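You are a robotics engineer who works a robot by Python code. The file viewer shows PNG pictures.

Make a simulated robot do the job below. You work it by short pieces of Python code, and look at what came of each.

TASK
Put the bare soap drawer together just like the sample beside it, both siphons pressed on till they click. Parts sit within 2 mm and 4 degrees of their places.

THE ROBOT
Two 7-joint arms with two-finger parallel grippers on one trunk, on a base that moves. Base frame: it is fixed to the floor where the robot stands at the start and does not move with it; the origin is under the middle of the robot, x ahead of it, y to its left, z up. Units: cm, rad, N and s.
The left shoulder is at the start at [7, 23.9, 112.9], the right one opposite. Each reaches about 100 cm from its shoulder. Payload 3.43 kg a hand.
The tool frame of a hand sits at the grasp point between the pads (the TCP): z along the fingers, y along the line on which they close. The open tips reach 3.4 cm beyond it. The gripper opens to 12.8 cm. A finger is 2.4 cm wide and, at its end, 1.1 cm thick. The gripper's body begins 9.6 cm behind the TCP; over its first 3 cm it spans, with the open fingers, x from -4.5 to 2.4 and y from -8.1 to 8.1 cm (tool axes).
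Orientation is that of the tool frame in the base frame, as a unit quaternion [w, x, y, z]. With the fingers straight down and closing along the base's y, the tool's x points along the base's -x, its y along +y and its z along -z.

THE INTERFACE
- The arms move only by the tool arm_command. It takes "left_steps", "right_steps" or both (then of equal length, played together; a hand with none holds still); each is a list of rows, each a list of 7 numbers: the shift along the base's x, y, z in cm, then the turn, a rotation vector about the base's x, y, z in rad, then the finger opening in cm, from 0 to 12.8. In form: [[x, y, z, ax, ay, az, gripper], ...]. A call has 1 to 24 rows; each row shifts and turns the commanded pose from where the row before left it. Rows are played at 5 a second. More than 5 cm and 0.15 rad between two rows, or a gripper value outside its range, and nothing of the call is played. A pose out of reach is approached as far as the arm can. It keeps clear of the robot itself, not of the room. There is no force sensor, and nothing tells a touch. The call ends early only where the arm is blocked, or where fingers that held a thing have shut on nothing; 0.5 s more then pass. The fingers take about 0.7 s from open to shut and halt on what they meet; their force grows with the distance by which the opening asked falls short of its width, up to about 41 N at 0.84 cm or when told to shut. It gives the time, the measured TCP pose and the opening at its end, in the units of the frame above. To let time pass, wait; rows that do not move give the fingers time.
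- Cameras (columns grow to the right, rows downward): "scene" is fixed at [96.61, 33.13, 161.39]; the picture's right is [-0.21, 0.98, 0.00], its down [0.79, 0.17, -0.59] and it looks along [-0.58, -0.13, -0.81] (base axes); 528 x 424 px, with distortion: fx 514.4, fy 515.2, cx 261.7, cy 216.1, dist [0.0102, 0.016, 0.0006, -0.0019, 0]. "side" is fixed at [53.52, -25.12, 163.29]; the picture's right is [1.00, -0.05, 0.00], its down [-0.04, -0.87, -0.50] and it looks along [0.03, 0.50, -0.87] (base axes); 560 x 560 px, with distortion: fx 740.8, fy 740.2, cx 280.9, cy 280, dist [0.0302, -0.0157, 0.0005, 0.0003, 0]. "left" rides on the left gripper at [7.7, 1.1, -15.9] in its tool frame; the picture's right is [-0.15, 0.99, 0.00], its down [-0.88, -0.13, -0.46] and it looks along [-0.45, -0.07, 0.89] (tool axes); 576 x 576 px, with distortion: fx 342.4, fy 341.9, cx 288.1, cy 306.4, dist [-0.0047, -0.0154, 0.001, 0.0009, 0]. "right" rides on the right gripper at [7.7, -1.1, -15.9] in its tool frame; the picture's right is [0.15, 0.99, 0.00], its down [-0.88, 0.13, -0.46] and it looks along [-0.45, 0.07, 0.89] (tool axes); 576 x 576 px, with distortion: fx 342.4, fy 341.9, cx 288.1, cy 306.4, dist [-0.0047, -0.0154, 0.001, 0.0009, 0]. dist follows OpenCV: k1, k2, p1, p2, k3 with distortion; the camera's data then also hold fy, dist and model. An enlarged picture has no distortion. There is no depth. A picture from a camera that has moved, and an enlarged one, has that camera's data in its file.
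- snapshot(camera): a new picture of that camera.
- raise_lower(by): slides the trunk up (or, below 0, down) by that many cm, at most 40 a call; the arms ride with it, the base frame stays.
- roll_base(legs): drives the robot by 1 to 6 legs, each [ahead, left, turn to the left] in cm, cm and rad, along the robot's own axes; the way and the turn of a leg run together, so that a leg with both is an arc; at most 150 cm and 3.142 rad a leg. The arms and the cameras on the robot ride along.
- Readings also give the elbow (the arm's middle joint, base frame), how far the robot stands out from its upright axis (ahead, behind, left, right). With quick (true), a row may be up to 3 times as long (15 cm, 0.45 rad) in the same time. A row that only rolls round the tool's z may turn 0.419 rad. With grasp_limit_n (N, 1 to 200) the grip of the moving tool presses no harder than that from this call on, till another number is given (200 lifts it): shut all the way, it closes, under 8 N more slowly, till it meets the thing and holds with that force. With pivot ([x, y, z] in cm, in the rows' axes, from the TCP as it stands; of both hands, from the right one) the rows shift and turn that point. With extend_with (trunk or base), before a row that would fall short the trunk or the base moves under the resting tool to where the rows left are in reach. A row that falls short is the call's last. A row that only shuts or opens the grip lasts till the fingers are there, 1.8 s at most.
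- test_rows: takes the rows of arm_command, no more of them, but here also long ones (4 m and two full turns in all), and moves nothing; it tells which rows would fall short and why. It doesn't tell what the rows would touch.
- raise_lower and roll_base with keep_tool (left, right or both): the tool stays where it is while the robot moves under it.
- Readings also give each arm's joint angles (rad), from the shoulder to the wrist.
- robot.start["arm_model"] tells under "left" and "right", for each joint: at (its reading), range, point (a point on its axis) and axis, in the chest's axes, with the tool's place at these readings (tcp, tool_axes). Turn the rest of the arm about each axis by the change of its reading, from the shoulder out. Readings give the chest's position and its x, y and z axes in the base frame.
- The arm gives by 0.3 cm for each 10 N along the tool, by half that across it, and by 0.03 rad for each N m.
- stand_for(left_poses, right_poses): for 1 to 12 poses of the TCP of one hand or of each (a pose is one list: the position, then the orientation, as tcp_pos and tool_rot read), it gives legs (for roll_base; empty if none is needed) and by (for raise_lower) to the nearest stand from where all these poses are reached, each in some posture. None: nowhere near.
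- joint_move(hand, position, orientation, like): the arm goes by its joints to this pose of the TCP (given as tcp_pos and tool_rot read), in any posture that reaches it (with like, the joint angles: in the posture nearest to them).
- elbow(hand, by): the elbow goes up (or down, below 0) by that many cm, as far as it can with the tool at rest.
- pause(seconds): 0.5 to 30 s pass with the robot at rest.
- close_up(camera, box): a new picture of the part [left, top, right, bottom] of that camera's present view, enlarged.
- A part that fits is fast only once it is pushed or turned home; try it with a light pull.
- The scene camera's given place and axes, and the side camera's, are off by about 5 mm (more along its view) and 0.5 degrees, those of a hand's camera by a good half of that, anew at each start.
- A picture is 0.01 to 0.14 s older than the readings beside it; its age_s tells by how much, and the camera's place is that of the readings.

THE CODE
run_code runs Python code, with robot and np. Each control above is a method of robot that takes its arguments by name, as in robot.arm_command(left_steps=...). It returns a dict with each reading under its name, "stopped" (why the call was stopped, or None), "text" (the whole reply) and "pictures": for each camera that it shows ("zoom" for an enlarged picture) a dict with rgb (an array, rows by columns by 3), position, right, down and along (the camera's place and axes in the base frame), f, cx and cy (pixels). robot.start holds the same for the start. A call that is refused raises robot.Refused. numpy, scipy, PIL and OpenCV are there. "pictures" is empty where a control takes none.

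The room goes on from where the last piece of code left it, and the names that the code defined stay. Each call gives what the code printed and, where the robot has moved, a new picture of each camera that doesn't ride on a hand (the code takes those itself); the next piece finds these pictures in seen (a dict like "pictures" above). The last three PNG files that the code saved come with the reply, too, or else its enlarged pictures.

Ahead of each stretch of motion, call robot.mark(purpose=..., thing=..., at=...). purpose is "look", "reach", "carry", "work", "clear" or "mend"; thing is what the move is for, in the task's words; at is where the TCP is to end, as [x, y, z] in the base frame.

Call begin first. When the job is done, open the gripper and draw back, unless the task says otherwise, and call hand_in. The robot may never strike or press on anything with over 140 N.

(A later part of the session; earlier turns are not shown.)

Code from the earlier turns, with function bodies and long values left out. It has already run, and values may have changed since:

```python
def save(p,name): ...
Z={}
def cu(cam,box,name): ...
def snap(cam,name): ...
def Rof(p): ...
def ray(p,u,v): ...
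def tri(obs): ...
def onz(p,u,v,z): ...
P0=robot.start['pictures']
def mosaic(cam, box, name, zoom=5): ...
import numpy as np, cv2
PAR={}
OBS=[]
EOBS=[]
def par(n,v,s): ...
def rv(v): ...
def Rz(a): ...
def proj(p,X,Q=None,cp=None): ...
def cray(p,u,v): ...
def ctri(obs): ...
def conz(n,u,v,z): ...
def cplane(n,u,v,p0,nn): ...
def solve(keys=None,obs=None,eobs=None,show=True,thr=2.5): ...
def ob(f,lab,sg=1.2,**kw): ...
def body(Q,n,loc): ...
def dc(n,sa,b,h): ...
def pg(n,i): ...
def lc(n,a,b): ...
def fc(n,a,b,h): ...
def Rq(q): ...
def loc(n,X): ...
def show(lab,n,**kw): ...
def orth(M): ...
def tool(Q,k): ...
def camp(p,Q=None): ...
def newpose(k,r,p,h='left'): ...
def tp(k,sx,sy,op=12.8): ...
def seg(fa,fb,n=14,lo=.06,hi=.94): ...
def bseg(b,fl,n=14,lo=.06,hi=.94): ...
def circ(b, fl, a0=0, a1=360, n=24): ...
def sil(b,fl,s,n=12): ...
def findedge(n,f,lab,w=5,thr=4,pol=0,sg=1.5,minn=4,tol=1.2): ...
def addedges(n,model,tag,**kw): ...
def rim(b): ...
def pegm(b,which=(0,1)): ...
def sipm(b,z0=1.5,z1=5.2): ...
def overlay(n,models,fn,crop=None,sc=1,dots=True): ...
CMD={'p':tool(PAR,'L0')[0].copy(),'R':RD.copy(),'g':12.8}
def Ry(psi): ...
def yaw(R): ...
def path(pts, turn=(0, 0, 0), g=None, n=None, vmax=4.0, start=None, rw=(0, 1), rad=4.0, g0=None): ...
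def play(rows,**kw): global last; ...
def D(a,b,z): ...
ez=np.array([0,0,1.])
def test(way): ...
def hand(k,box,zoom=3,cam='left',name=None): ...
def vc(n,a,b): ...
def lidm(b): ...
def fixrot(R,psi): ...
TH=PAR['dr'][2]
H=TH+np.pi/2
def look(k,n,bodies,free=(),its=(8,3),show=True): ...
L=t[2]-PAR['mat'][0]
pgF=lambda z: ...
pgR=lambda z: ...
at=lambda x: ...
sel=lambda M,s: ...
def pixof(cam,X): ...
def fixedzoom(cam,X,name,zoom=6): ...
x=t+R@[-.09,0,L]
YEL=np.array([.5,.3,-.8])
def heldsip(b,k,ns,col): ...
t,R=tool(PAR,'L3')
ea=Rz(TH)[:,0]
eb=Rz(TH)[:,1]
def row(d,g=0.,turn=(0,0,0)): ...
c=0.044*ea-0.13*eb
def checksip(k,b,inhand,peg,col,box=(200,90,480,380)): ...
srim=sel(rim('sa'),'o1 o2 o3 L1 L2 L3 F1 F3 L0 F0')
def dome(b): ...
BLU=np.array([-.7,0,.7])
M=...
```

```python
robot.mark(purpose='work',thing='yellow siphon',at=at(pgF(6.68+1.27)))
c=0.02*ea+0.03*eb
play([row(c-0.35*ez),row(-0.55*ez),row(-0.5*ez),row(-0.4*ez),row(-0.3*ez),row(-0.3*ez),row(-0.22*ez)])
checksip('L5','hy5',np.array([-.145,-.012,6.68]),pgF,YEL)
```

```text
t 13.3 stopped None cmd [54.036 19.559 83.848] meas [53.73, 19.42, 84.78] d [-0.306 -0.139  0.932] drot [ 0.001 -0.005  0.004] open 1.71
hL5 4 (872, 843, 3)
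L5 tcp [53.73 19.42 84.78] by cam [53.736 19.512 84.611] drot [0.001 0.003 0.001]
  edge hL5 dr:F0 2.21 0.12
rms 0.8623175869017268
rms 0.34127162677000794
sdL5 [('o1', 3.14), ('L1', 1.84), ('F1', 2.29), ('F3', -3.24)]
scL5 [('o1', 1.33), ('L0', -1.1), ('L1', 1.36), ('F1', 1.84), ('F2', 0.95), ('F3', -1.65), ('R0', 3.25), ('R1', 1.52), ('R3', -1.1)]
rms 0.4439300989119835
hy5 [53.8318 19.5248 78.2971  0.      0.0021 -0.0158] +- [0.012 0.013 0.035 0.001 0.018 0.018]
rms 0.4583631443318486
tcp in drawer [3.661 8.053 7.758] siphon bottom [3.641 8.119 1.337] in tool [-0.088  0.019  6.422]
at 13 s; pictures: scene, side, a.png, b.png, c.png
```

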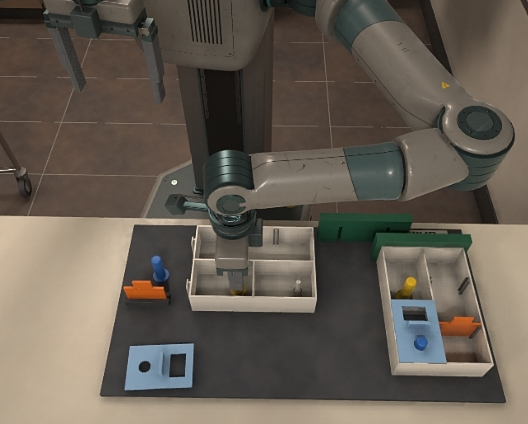

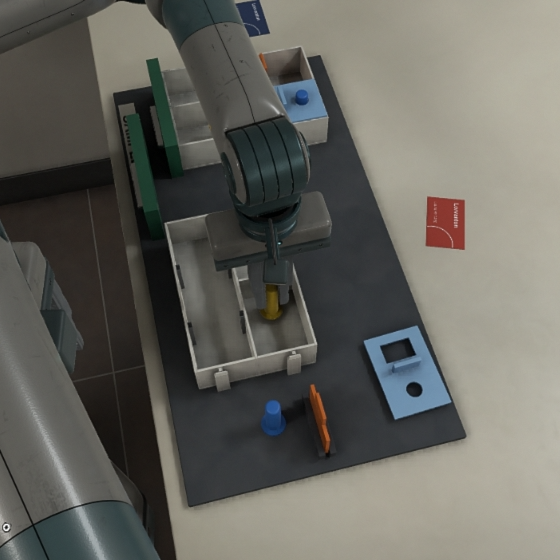

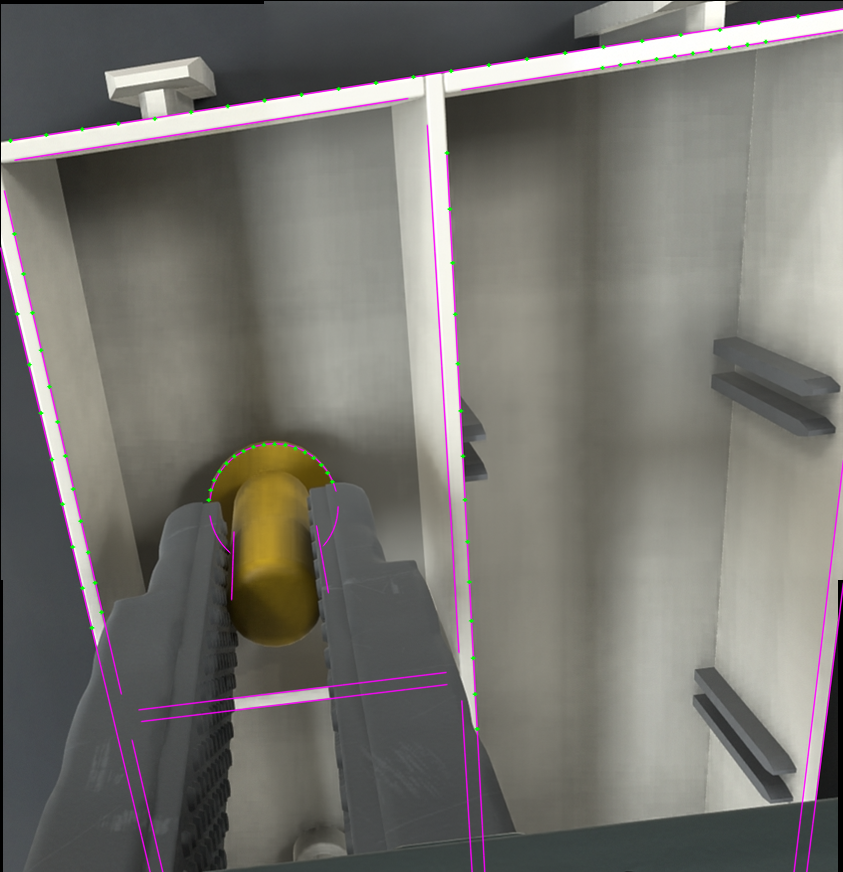

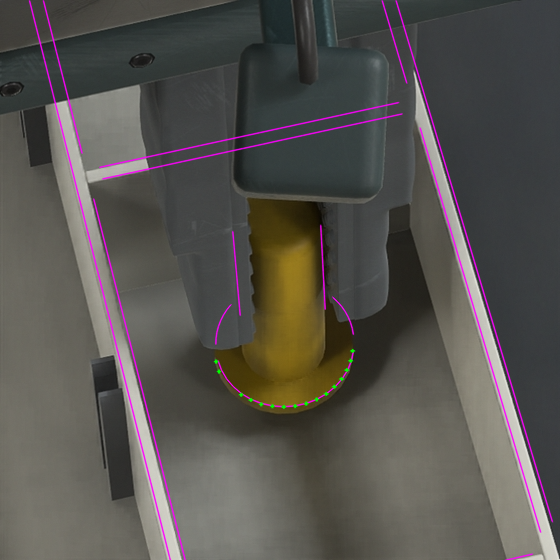

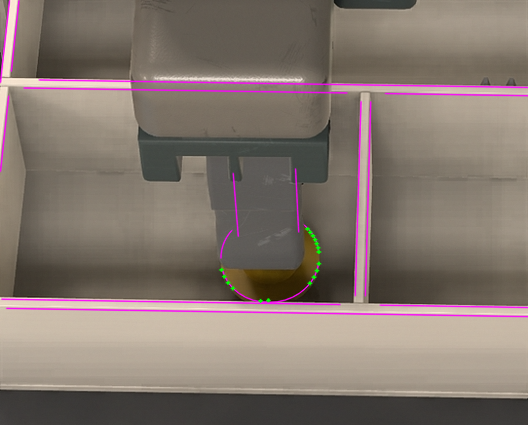

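```python
play([row(0.04*ea-0.22*ez),row(0.03*ea-0.2*ez)])
def drawerpose(k,cams=('side','scene'),init=None,extra=(),M=None,free6=True):
    b='d'+k;c=PAR['dr']
    v=[c[0],c[1],PAR['mat'][0],c[2],0,0] if init is None else PAR[init].copy()
    if not free6: v[2]=PAR['mat'][0];v[4]=v[5]=0
    par(b,v,[1,1,.5,.1,.05,.05] if free6 else [1,1,1e-4,.1,1e-5,1e-5]);ns=list(extra)
    for cam in cams:
        n=cam+k;mosaic(cam,{'side':[140,185,340,410],'scene':[165,200,330,330]}[cam],n,zoom=4.5);ns.append(n)
    M=M or rim
    for w in (10,5,3):
        for n in ns: addedges(n,M(b),b,w=w,thr=6,minn=6)
        solve(keys=[b],obs=[],eobs=[e for e in EOBS if e[5].startswith(b+':')],show=w==3)
    return b
drawerpose('L6')
p=hand('L6',[200,90,480,380]);save(p,'a.png')
overlay('sideL6',rim('dL6'),'b.png')
```

```text
t 14.0 stopped None cmd [54.105 19.573 83.428] meas [53.73, 19.42, 84.77] d [-0.375 -0.153  1.342] drot [0.001 0.    0.004] open 1.71
sideL6 4 (1016, 902, 3)
sceneL6 4 (587, 744, 3)
  edge sideL6 dL6:L3 2.41 0.17
  edge sceneL6 dL6:F3 -2.91 0.06
  edge sceneL6 dL6:R0 2.17 0.22
rms 0.5049554140227819
  edge sideL6 dL6:L3 2.4 0.17
  edge sceneL6 dL6:R0 2.14 0.25
rms 0.4332237076249594
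dL6 [51.7858 10.8135 76.9558  0.1941  0.0011 -0.0003] +- [0.009 0.007 0.012 0.001 0.001 0.001]
rms 0.21902792081551892
hL6 4 (872, 843, 3)
L6 tcp [53.73 19.42 84.77] by cam [53.863 19.4   84.671] drot [ 0.001 -0.001  0.001]
at 14 s; pictures: scene, side, a.png, b.png
```

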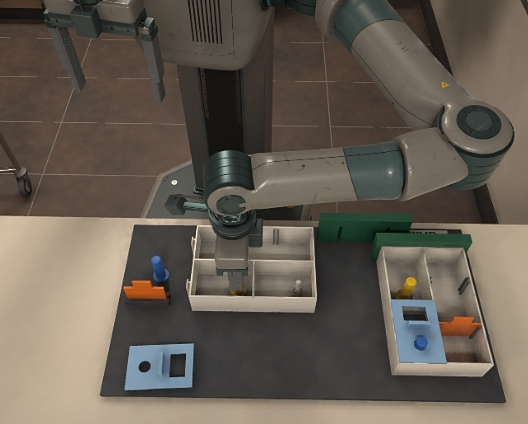

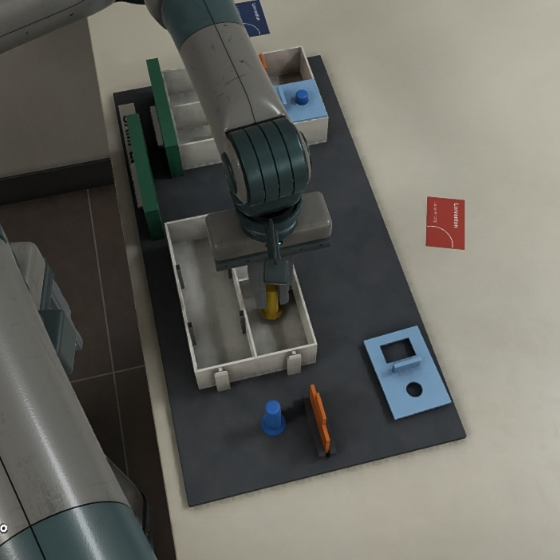

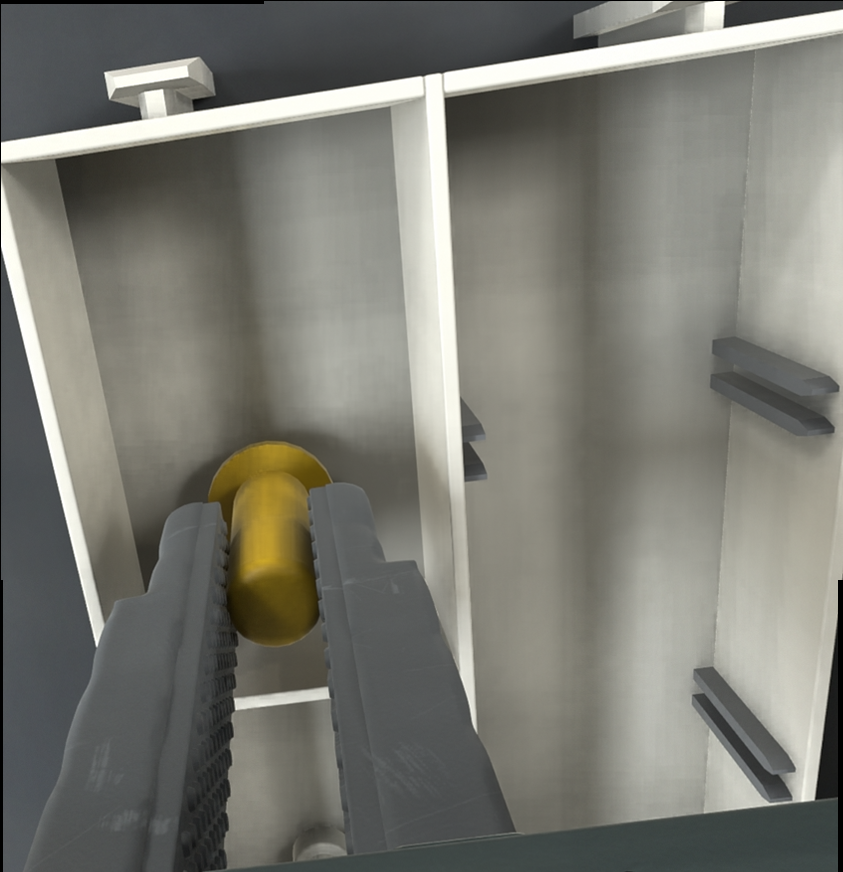

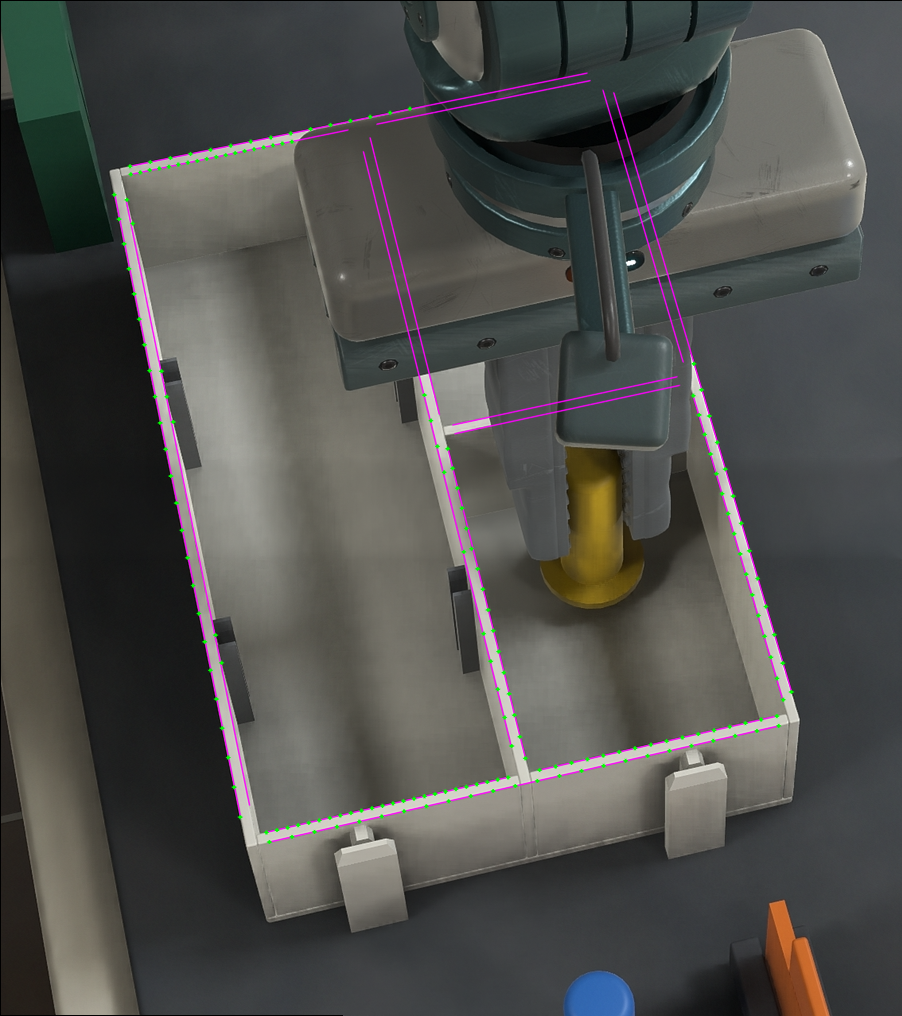

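```python
play([row(-0.04*ea+0.5*ez),row(-0.04*ea+0.55*ez),row(0.35*ez),row(0.2*ez)])
drawerpose('L7',init='dL6')
p=hand('L7',[200,90,480,380]);save(p,'a.png')
overlay('sideL7',rim('dL7'),'b.png')
```

```text
t 15.3 stopped None cmd [54.026 19.557 85.028] meas [53.89, 19.45, 84.96] d [-0.136 -0.107 -0.068] drot [-0.005 -0.     0.004] open 1.71
sideL7 4 (1016, 902, 3)
sceneL7 4 (587, 744, 3)
  edge sideL7 dL7:L3 2.38 0.14
  edge sceneL7 dL7:R0 2.01 0.11
rms 0.42050495604104343
  edge sideL7 dL7:L3 2.35 0.17
  edge sceneL7 dL7:R0 1.97 0.12
rms 0.41513103105989063
dL7 [51.8106 10.8302 77.242   0.1949 -0.0032 -0.0003] +- [0.009 0.007 0.012 0.001 0.001 0.001]
  edge sceneL7 dL7:R0 1.96 0.12
rms 0.30567260574492816
hL7 4 (872, 843, 3)
L7 tcp [53.89 19.45 84.96] by cam [53.89  19.582 84.999] drot [ 0.002 -0.     0.002]
at 15 s; pictures: scene, side, a.png, b.png
```

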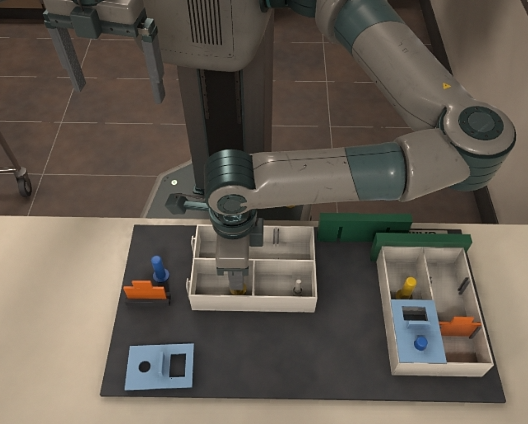

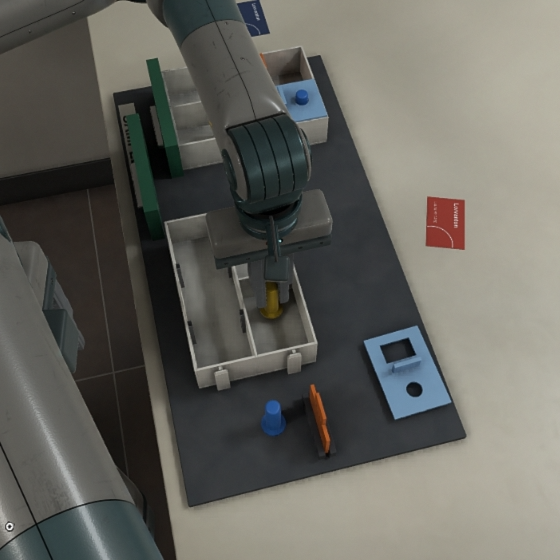

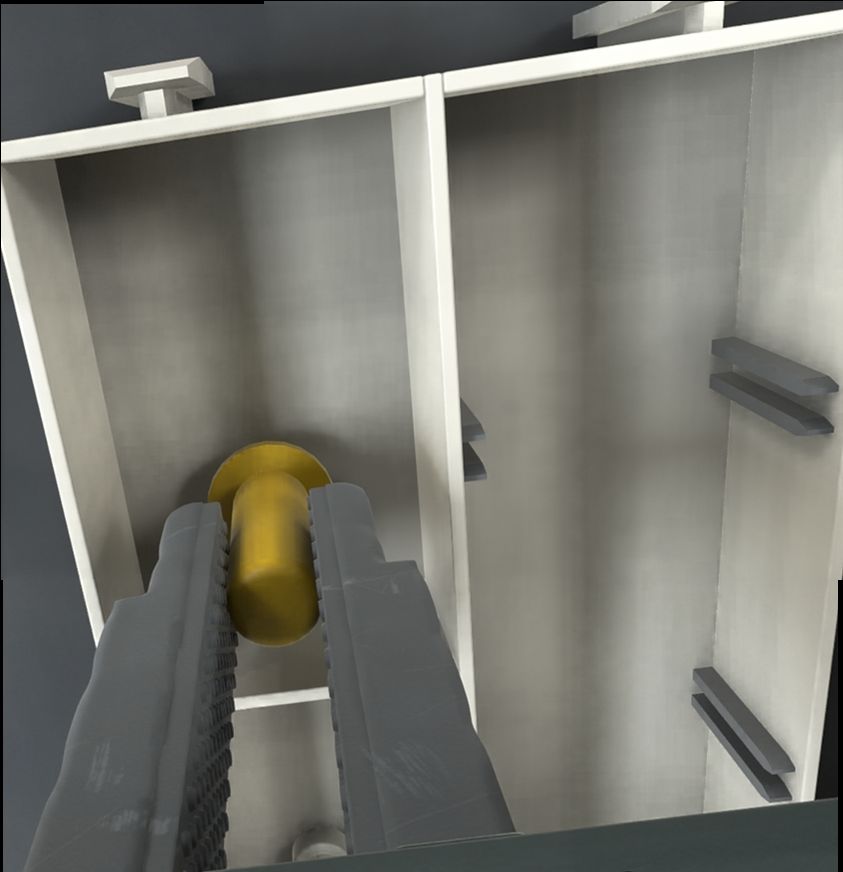

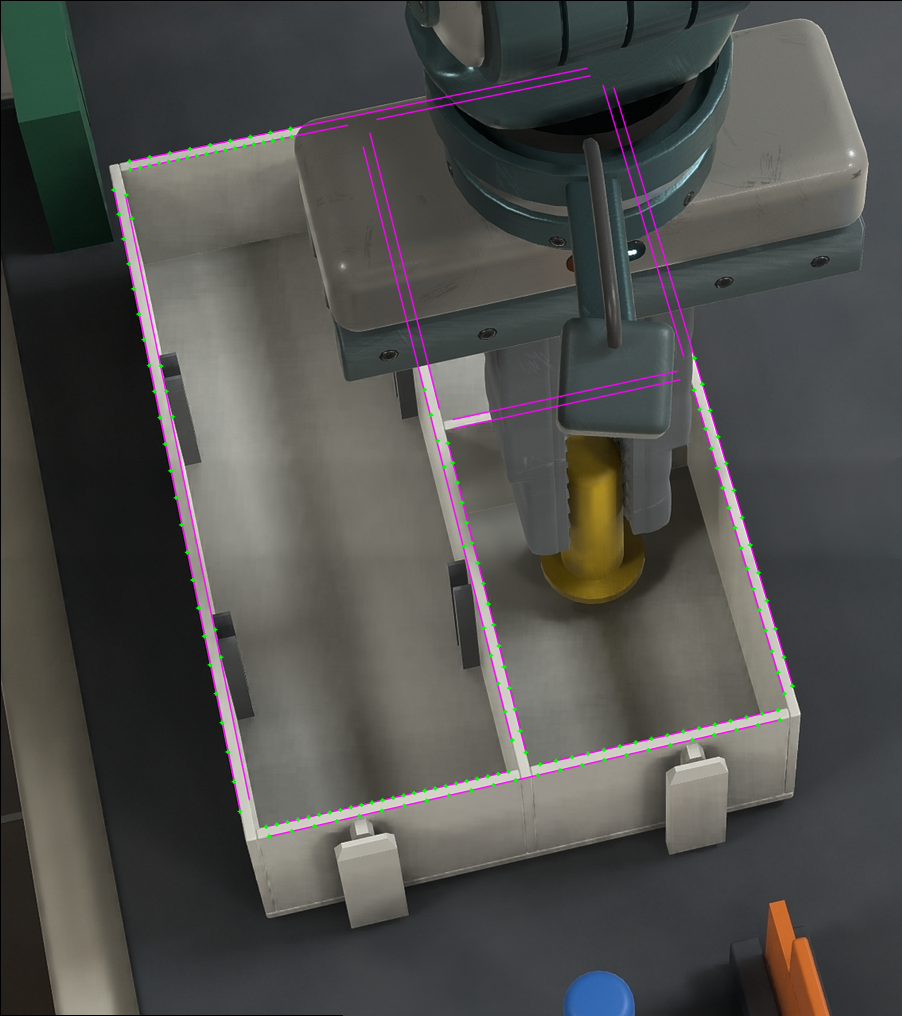

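```python
def drop(*tags):
    EOBS[:]=[e for e in EOBS if e[5].split(':')[0] not in tags and e[0] not in tags]
    for k in tags: PAR.pop(k,None)
drop('hL5','hy5','hy4','hL4','L4','L5','L6','L7','dL7')
play([row(-0.3*ez),row(-0.3*ez)])
sb=body(PAR,'sb2',[0,0,0]);off=np.array([.12,.07,-.3])
robot.mark(purpose='clear',thing='yellow siphon',at=at(pgF(12.5)))
play([row((0,0,0),g=3.2)])
robot.mark(purpose='reach',thing='blue siphon',at=at(sb+6.5*ez))
play(path([CMD['p']+5.6*ez,sb+13*ez+off,sb+10.6*ez+off],turn=(0.002,-.002,-.005),vmax=3.2,rad=[2.2,2.2]))
p=hand('L8',[60,150,460,420]);overlay('hL8',rim('dL6')+sipm('sb2')+dome('sb2'),'a.png')
```

```text
t 15.9 stopped None cmd [54.026 19.557 84.428] meas [53.81, 19.45, 84.66] d [-0.216 -0.107  0.232] drot [-0.001 -0.001  0.001] open 1.71
t 16.5 stopped None cmd [54.026 19.557 84.428] meas [53.79, 19.54, 84.52] d [-0.236 -0.017  0.092] drot [-0.001 -0.001  0.001] open 3.19
t 19.6 stopped None cmd [53.57   4.601 87.261] meas [53.3, 4.59, 87.44] d [-0.27  -0.011  0.179] drot [-0.003  0.001 -0.001] open 3.19
hL8 6 (814, 1202, 3)
L8 tcp [53.3   4.59 87.44] by cam [53.482  4.543 87.476] drot [-0.001  0.     0.005]
at 20 s; pictures: scene, side, a.png
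```

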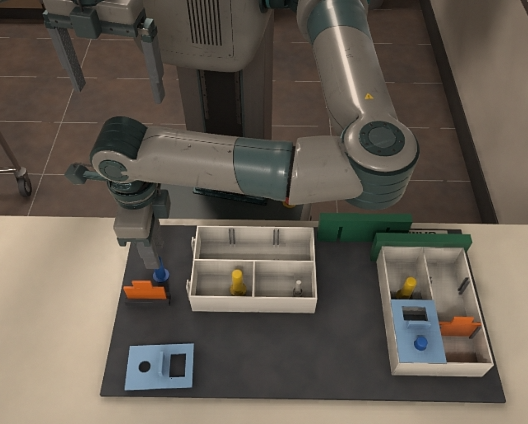

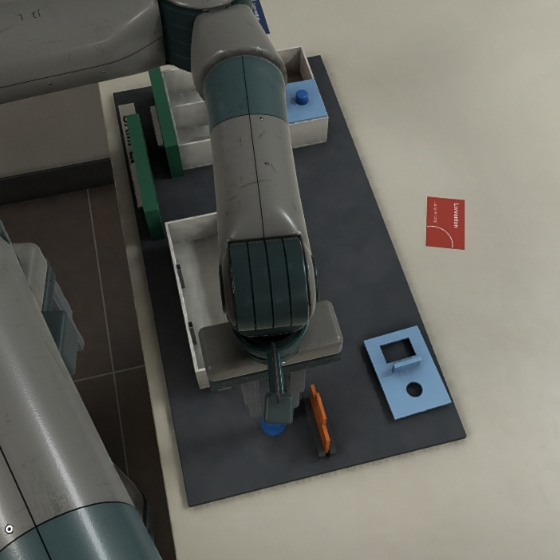

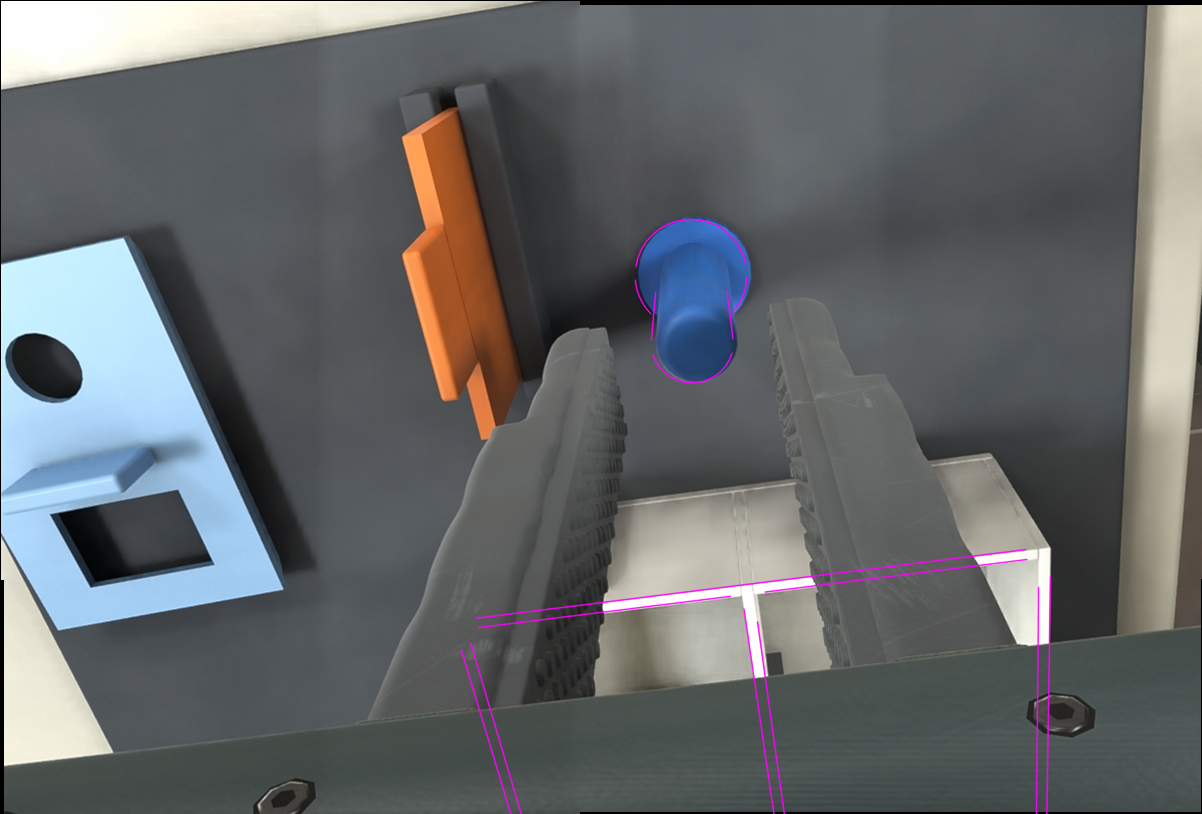

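```python
ob(lc('lid',1,-1),'lA',sg=2,hL8=(282,589));ob(lc('lid',-1,-1),'lB',sg=2,hL8=(59,629));ob(lc('lid',1,1),'lD',sg=2,hL8=(123,237))
ob(vc('dv',-1,1),'v',sg=2,hL8=(419,133));ob(vc('dv',-1,-1),'v',sg=2,hL8=(402,137));ob(vc('dv',1,-1),'v',sg=2,hL8=(481,439))
look('L8','hL8',[('sb2',sipm('sb2')+dome('sb2'),{'pol':BLU})])
t,R=tool(PAR,'L8');goal=sb+6.5*ez;print(t,goal,fixrot(R,H))
play(path([CMD['p']+goal-t],n=5))
play([row((0,0,0))])
if 1.5<last['left_opening']<1.9:
    DR='dL6';pgR=lambda z:body(PAR,DR,[PAR['peg'][0],PAR['peg'][2],z])
    L=6.55;off=np.array([.17,.05,-.15])
    robot.mark(purpose='carry',thing='blue siphon',at=at(pgR(L+1.2)))
    play(path([CMD['p']+9.4*ez,pgR(L+9.0)+off,pgR(L+5.2)+off],vmax=3.5,rad=[4,3.5]))
    p=hand('L9',[130,0,560,400],zoom=3);overlay('hL9',rim(DR)+pegm(DR),'a.png')
```

```text
rms 0.3302529035181834
L8 [ 0.0863  0.0314 -0.0199  0.0013 -0.0012 -0.0005] +- [0.012 0.018 0.036 0.002 0.001 0.001]
rms 0.34167657024474185
[53.477  4.598 87.438] [53.45   4.531 83.461] [ 0.005 -0.001  0.002]
t 21.1 stopped None cmd [53.542  4.535 83.283] meas [53.44, 4.6, 83.46] d [-0.102  0.065  0.177] drot [-0.003  0.001 -0.001] open 3.19
t 21.6 stopped None cmd [53.542  4.535 83.283] meas [53.44, 4.6, 83.44] d [-0.102  0.065  0.157] drot [-0.003  0.001 -0.001] open 1.67
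t 25.6 stopped None cmd [51.884 30.179 88.577] meas [51.62, 29.95, 88.63] d [-0.264 -0.229  0.053] drot [-0.005  0.001  0.   ] open 1.67
hL9 9 (1219, 1316, 3)
L9 tcp [51.62 29.95 88.63] by cam [51.701 29.973 88.786] drot [0.003 0.001 0.003]
at 26 s; pictures: scene, side, a.png
```

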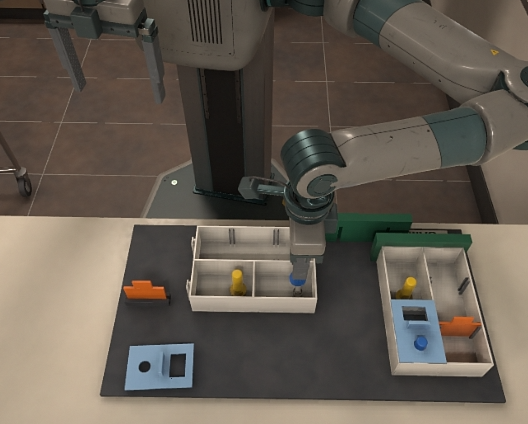

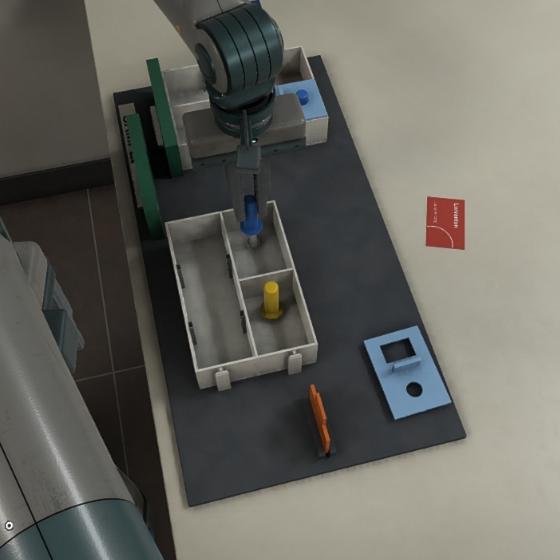

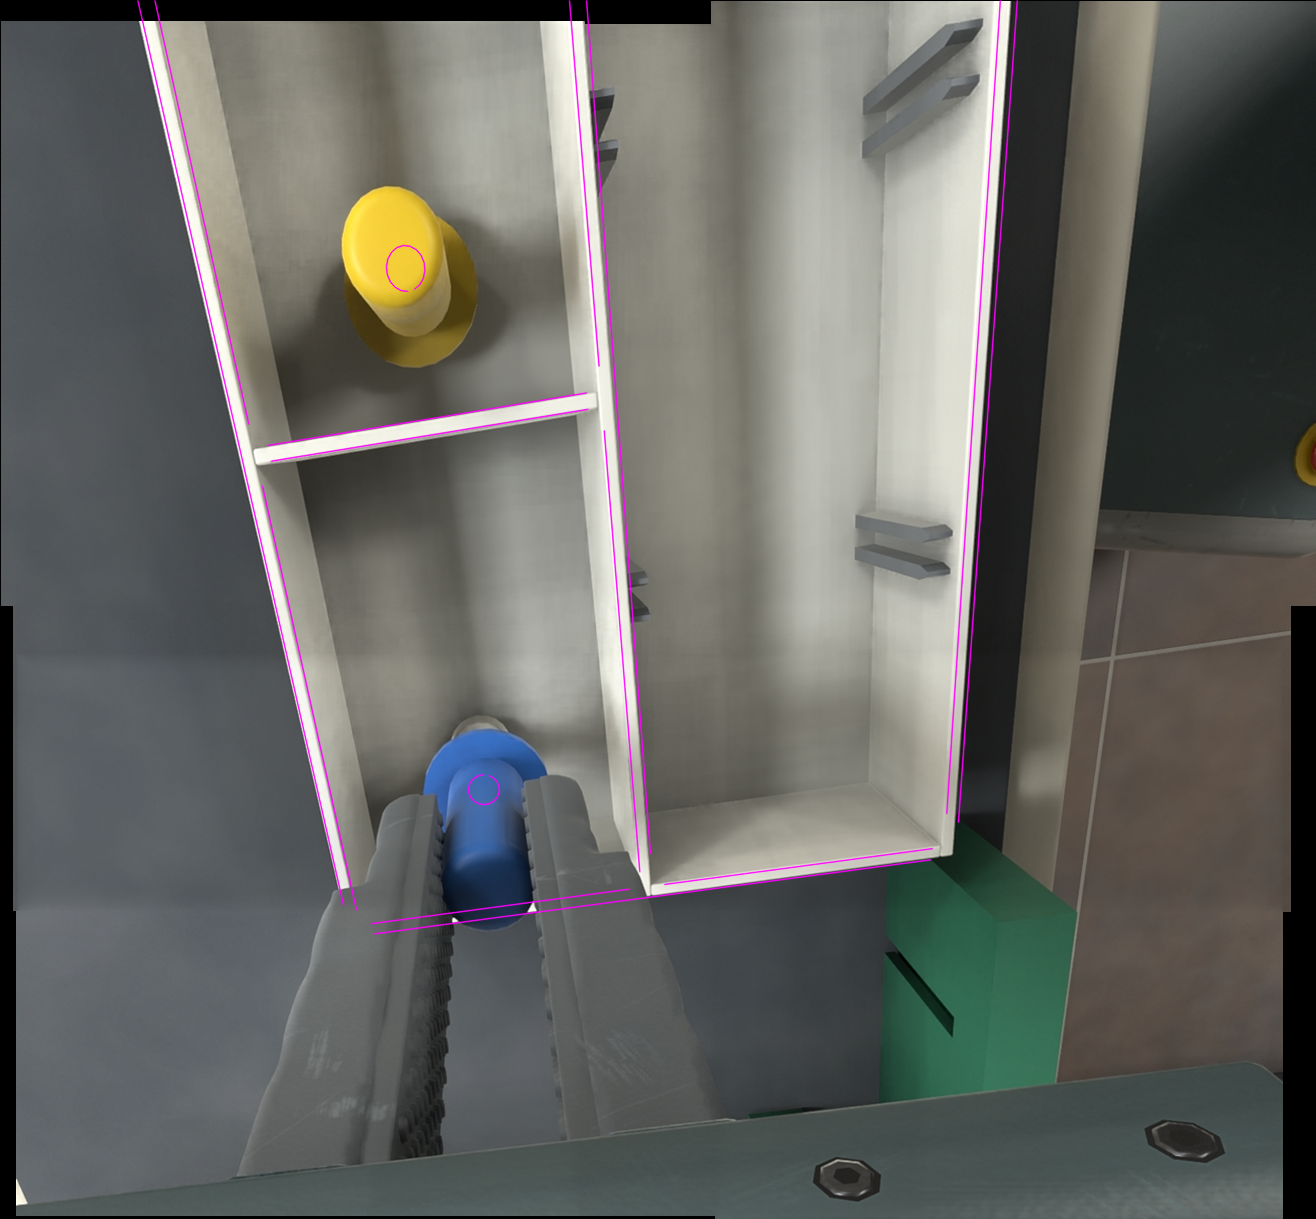

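```python
drop('dL6')
DR=drawerpose('L9',free6=False)
def loc(n,X):
    c=PAR[n]
    if len(c)==3: return (np.array(X)-[c[0],c[1],PAR['mat'][0]])@Rz(c[2])
    return (np.array(X)-c[:3])@(rv([c[4],c[5],0])@Rz(c[3]))
look('L9','hL9',[(DR,sel(rim(DR),'o1 o2 o3 L1 L2 F2 R0'),dict(thr=6,minn=6))],its=(9,3))
def checksip(k,b,inhand,peg,col):
    n='h'+k;t,R=tool(PAR,k);x=t+R@inhand;par(b,[*x,0,0,0],[.5,.5,.5,.001,.02,.02])
    fixedzoom('side',peg(4),'sd'+k);fixedzoom('scene',peg(4),'sc'+k)
    for w in (5,2.5):
        addedges(n,sipm(b)[2:3]+dome(b),b,w=w,pol=col,minn=6)
        for m in ['sd'+k,'sc'+k]: addedges(m,sipm(b)[2:],b,w=w,pol=col,minn=6)
        solve(keys=[b],obs=[],eobs=[e for e in EOBS if e[5].startswith(b+':')],show=w<3)
    print('tcp in drawer',loc(DR,t),'siphon bottom',loc(DR,PAR[b][:3]),'in tool',(PAR[b][:3]-t)@R,fixrot(R,H))
    M=rim(DR)+sipm(b)+dome(b)+[('c',circ(DR,lambda Q:(Q['peg'][0],Q['peg'][2],.3,.85)))]
    overlay(n,M,'a.png',crop=(330,660,630,960) if k=='L9' else None,sc=2 if k=='L9' else 1);overlay('sd'+k,M,'b.png');overlay('sc'+k,M,'c.png')
checksip('L9','hb',np.array([0,0,6.5]),pgR,BLU)
def seated(b,i,col,ns,dr,full=True):
    par(b,[*body(PAR,dr,[3.66,PAR['peg'][i],1.2]),0,0,0],[.5,.5,.5,.001,.002,.002])
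    M=dome(b)+(sipm(b,3.5,5.3) if full else sipm(b,4.6,5.4)[:2])
    for w in (5,3):
        for n in ns: addedges(n,M,b,w=w,pol=col,minn=6)
        solve(keys=[b],obs=[],eobs=[e for e in EOBS if e[5].startswith(b+':')],show=False)
    print(b,loc(dr,PAR[b][:3]))
seated('my',1,YEL,['sideL9','sceneL9','hL9'],DR);print(PAR['peg'])
```

```text
sideL9 4 (1016, 902, 3)
sceneL9 4 (587, 744, 3)
  edge sideL9 dL9:L1 2.06 2.17
  edge sideL9 dL9:L3 2.35 0.14
rms 0.4104812533996273
  edge sideL9 dL9:L3 2.32 0.14
  edge sceneL9 dL9:R0 2.01 0.28
rms 0.37221064130877735
dL9 [51.8653 10.8596 76.9606  0.1956  0.     -0.    ] +- [0.006 0.003 0.    0.    0.    0.   ]
rms 0.2133040836063237
  edge hL9 dL9:R0 1.75 0.13
rms 0.45619419993435006
L9 [ 0.0175  0.0095  0.0916  0.0011  0.0006 -0.001 ] +- [0.014 0.012 0.017 0.001 0.002 0.001]
  edge hL9 dL9:R0 1.76 0.11
rms 0.45778757907775425
  edge sdL9 hb:ft1 -1.0 0.74
rms 0.44532853947484474
hb [51.6743 29.8968 82.1568 -0.     -0.0175  0.0037] +- [0.008 0.009 0.02  0.001 0.003 0.004]
  edge sdL9 hb:ft1 -0.9 0.78
rms 0.42813677566424535
tcp in drawer [ 3.53  18.783 11.839] siphon bottom [ 3.512 18.711  5.196] in tool [ 0.035 -0.009  6.643] [ 0.006 -0.003  0.002]
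rms 0.31648580112696395
rms 0.3417400769753991
my [3.664 8.141 1.279]
[ 3.661  8.141 18.978  4.246]
at 26 s; pictures: a.png, b.png, c.png
```

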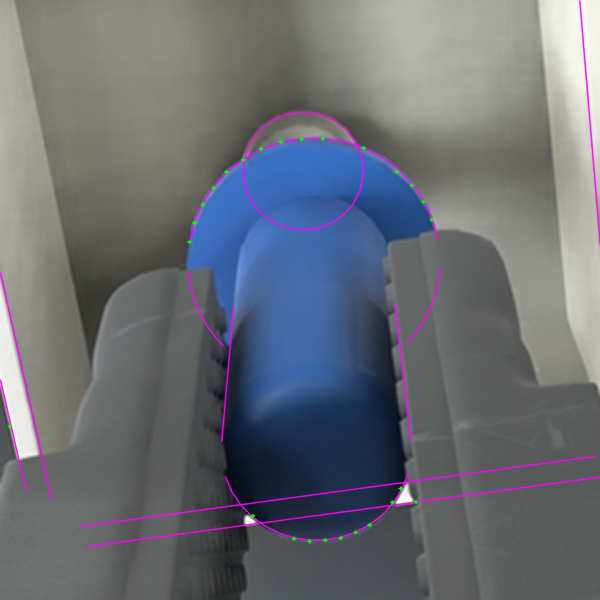

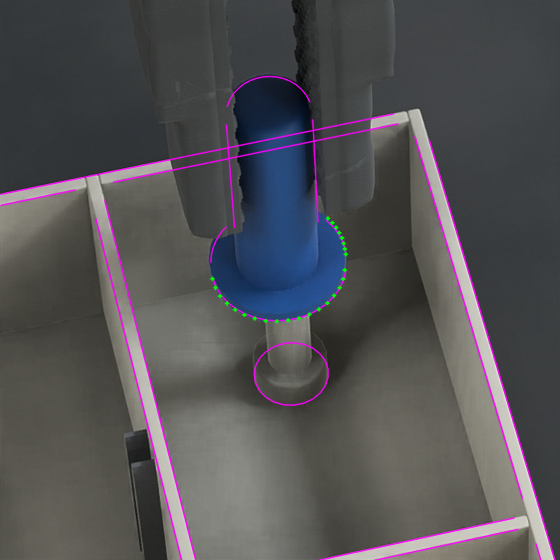

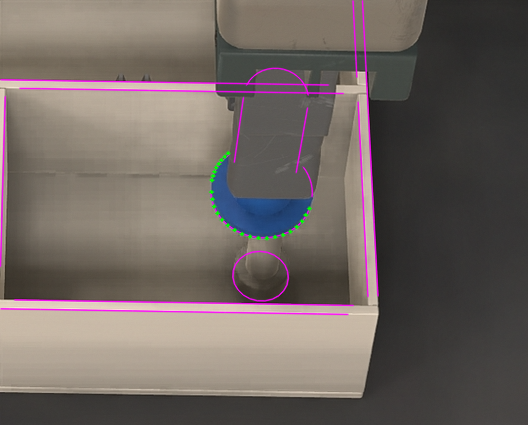

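```python
c=0.17*ea+0.29*eb
play([row(c-0.15*ez),row(-0.3*ez),row(-0.4*ez),row(-0.5*ez),row(-0.5*ez),row(-0.4*ez)])
hand('L10',[200,60,500,380])
look('L10','hL10',[(DR,sel(rim(DR),'o1 o2 o3 L1 L2 F2 R0'),dict(thr=6,minn=6))],its=(9,3),show=False)
checksip('L10','hb2',np.array([0.035,0,6.64]),pgR,BLU)
```

```text
t 27.3 stopped None cmd [51.994 30.497 86.327] meas [51.92, 30.32, 86.54] d [-0.074 -0.177  0.213] drot [-0.007  0.002  0.   ] open 1.67
hL10 4 (963, 906, 3)
L10 tcp [51.92 30.32 86.54] by cam [51.845 30.282 86.556] drot [0.002 0.    0.002]
  edge hL10 dL9:R0 3.35 0.04
rms 0.8108714971306491
rms 0.2215368794491075
  edge sdL10 hb2:ft1 -0.89 0.55
rms 0.47476204551240214
hb2 [51.8405 30.229  80.0089 -0.      0.008   0.0018] +- [0.01  0.012 0.024 0.001 0.016 0.016]
  edge hL10 hb2:fb 0.74 0.74
rms 0.51268511348706
tcp in drawer [ 3.747 19.087  9.673] siphon bottom [ 3.74  19.005  3.048] in tool [ 0.025 -0.032  6.625] [ 0.01  -0.004  0.001]
at 27 s; pictures: scene, side, a.png, b.png, c.png
```

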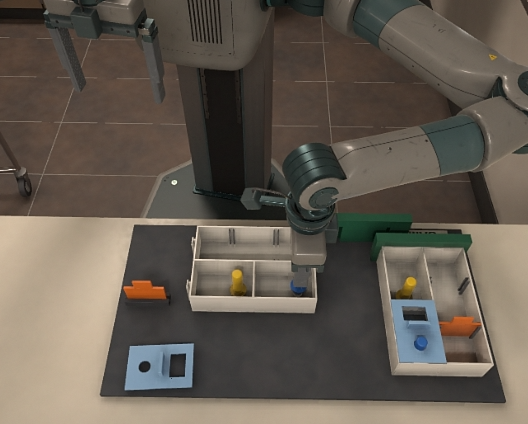

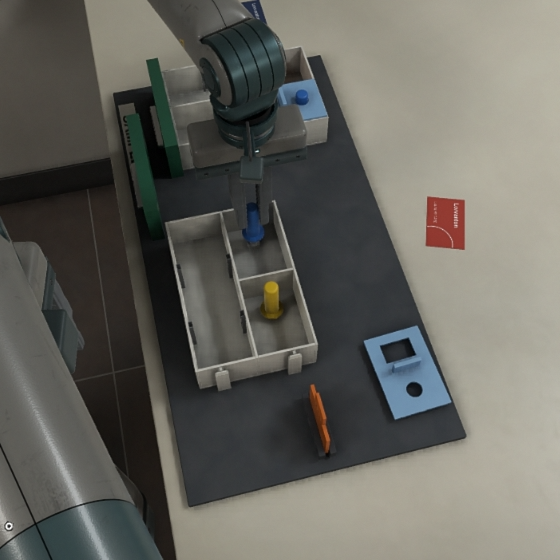

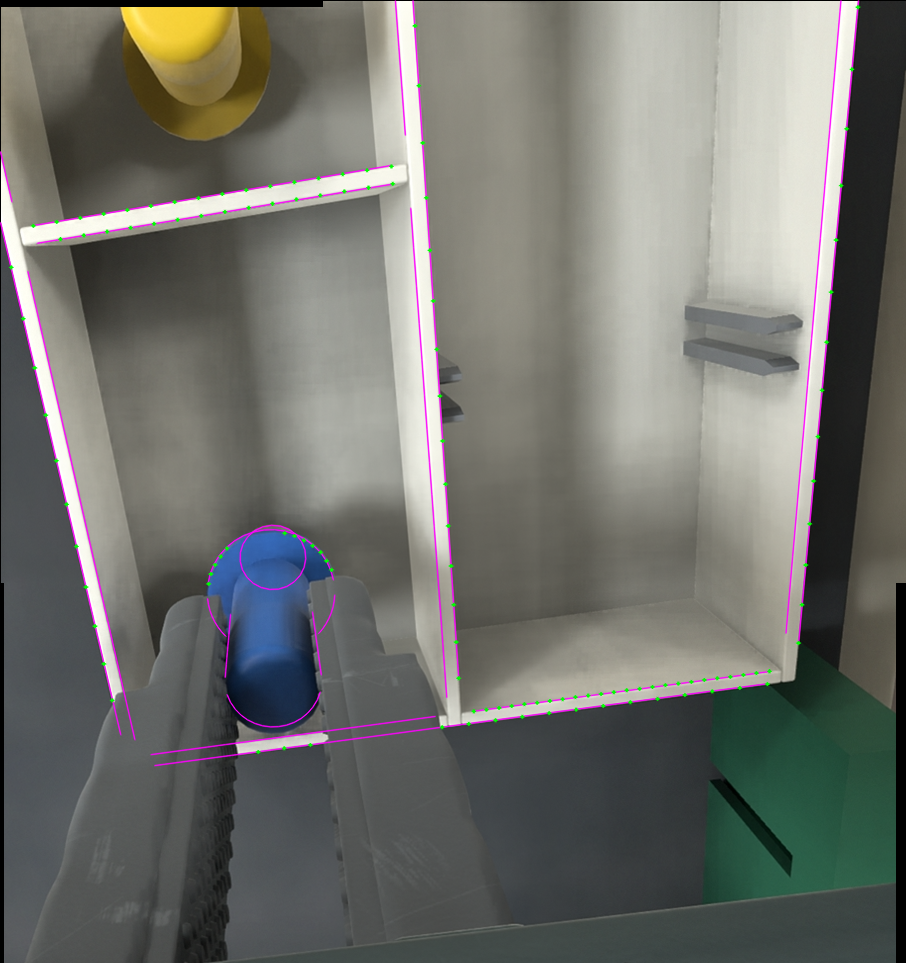

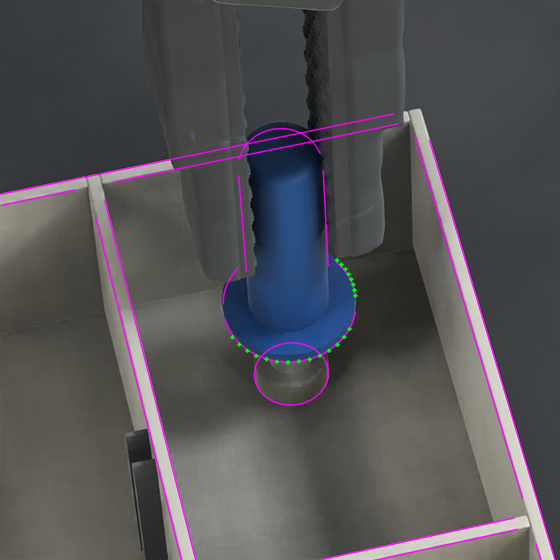

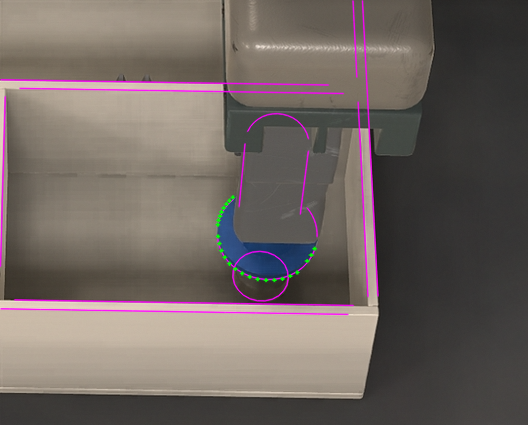

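```python
robot.mark(purpose='work',thing='blue siphon',at=at(pgR(7.7)))
c=-0.04*ea-0.07*eb
play([row(c-0.35*ez,turn=(.007,0,0)),row(-0.55*ez),row(-0.5*ez),row(-0.45*ez),row(-0.35*ez),row(-0.3*ez+.02*ea),row(-0.25*ez+.03*ea),row(-0.2*ez+.02*ea)])
p=hand('L11',[200,60,500,380]);save(p,'a.png')
if not last['stopped']:
    play([row(-0.04*ea+0.45*ez),row(-0.03*ea+0.5*ez),row(0.35*ez),row(0.2*ez)])
    drawerpose('L12',init=DR)
    p=hand('L12',[200,60,500,380]);save(p,'b.png')
```

```text
t 29.3 stopped None cmd [52.038 30.434 83.377] meas [51.73, 30.25, 84.62] d [-0.308 -0.184  1.243] drot [-0.004 -0.001  0.   ] open 1.67
hL11 4 (963, 906, 3)
L11 tcp [51.73 30.25 84.62] by cam [51.755 30.276 84.685] drot [-0.002 -0.001  0.002]
t 30.5 stopped None cmd [51.969 30.42  84.877] meas [51.8, 30.32, 84.78] d [-0.169 -0.1   -0.097] drot [ 0.002 -0.004  0.   ] open 1.67
sideL12 4 (1016, 902, 3)
sceneL12 4 (587, 744, 3)
  edge sideL12 dL12:L1 4.52 0.06
  edge sideL12 dL12:L3 2.53 0.09
  edge sceneL12 dL12:R0 2.63 0.2
rms 0.5960408106562878
  edge sideL12 dL12:L3 2.46 0.12
  edge sceneL12 dL12:R0 2.72 0.12
rms 0.41445695227124524
dL12 [51.8765 10.9966 76.9722  0.1914  0.0096  0.0001] +- [0.008 0.006 0.011 0.    0.001 0.001]
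  edge sideL12 dL12:L3 1.04 0.4
rms 0.21121449294620057
hL12 4 (963, 906, 3)
L12 tcp [51.8  30.32 84.78] by cam [51.854 30.317 84.809] drot [-0.001  0.001  0.003]
at 30 s; pictures: scene, side, a.png, b.png
```

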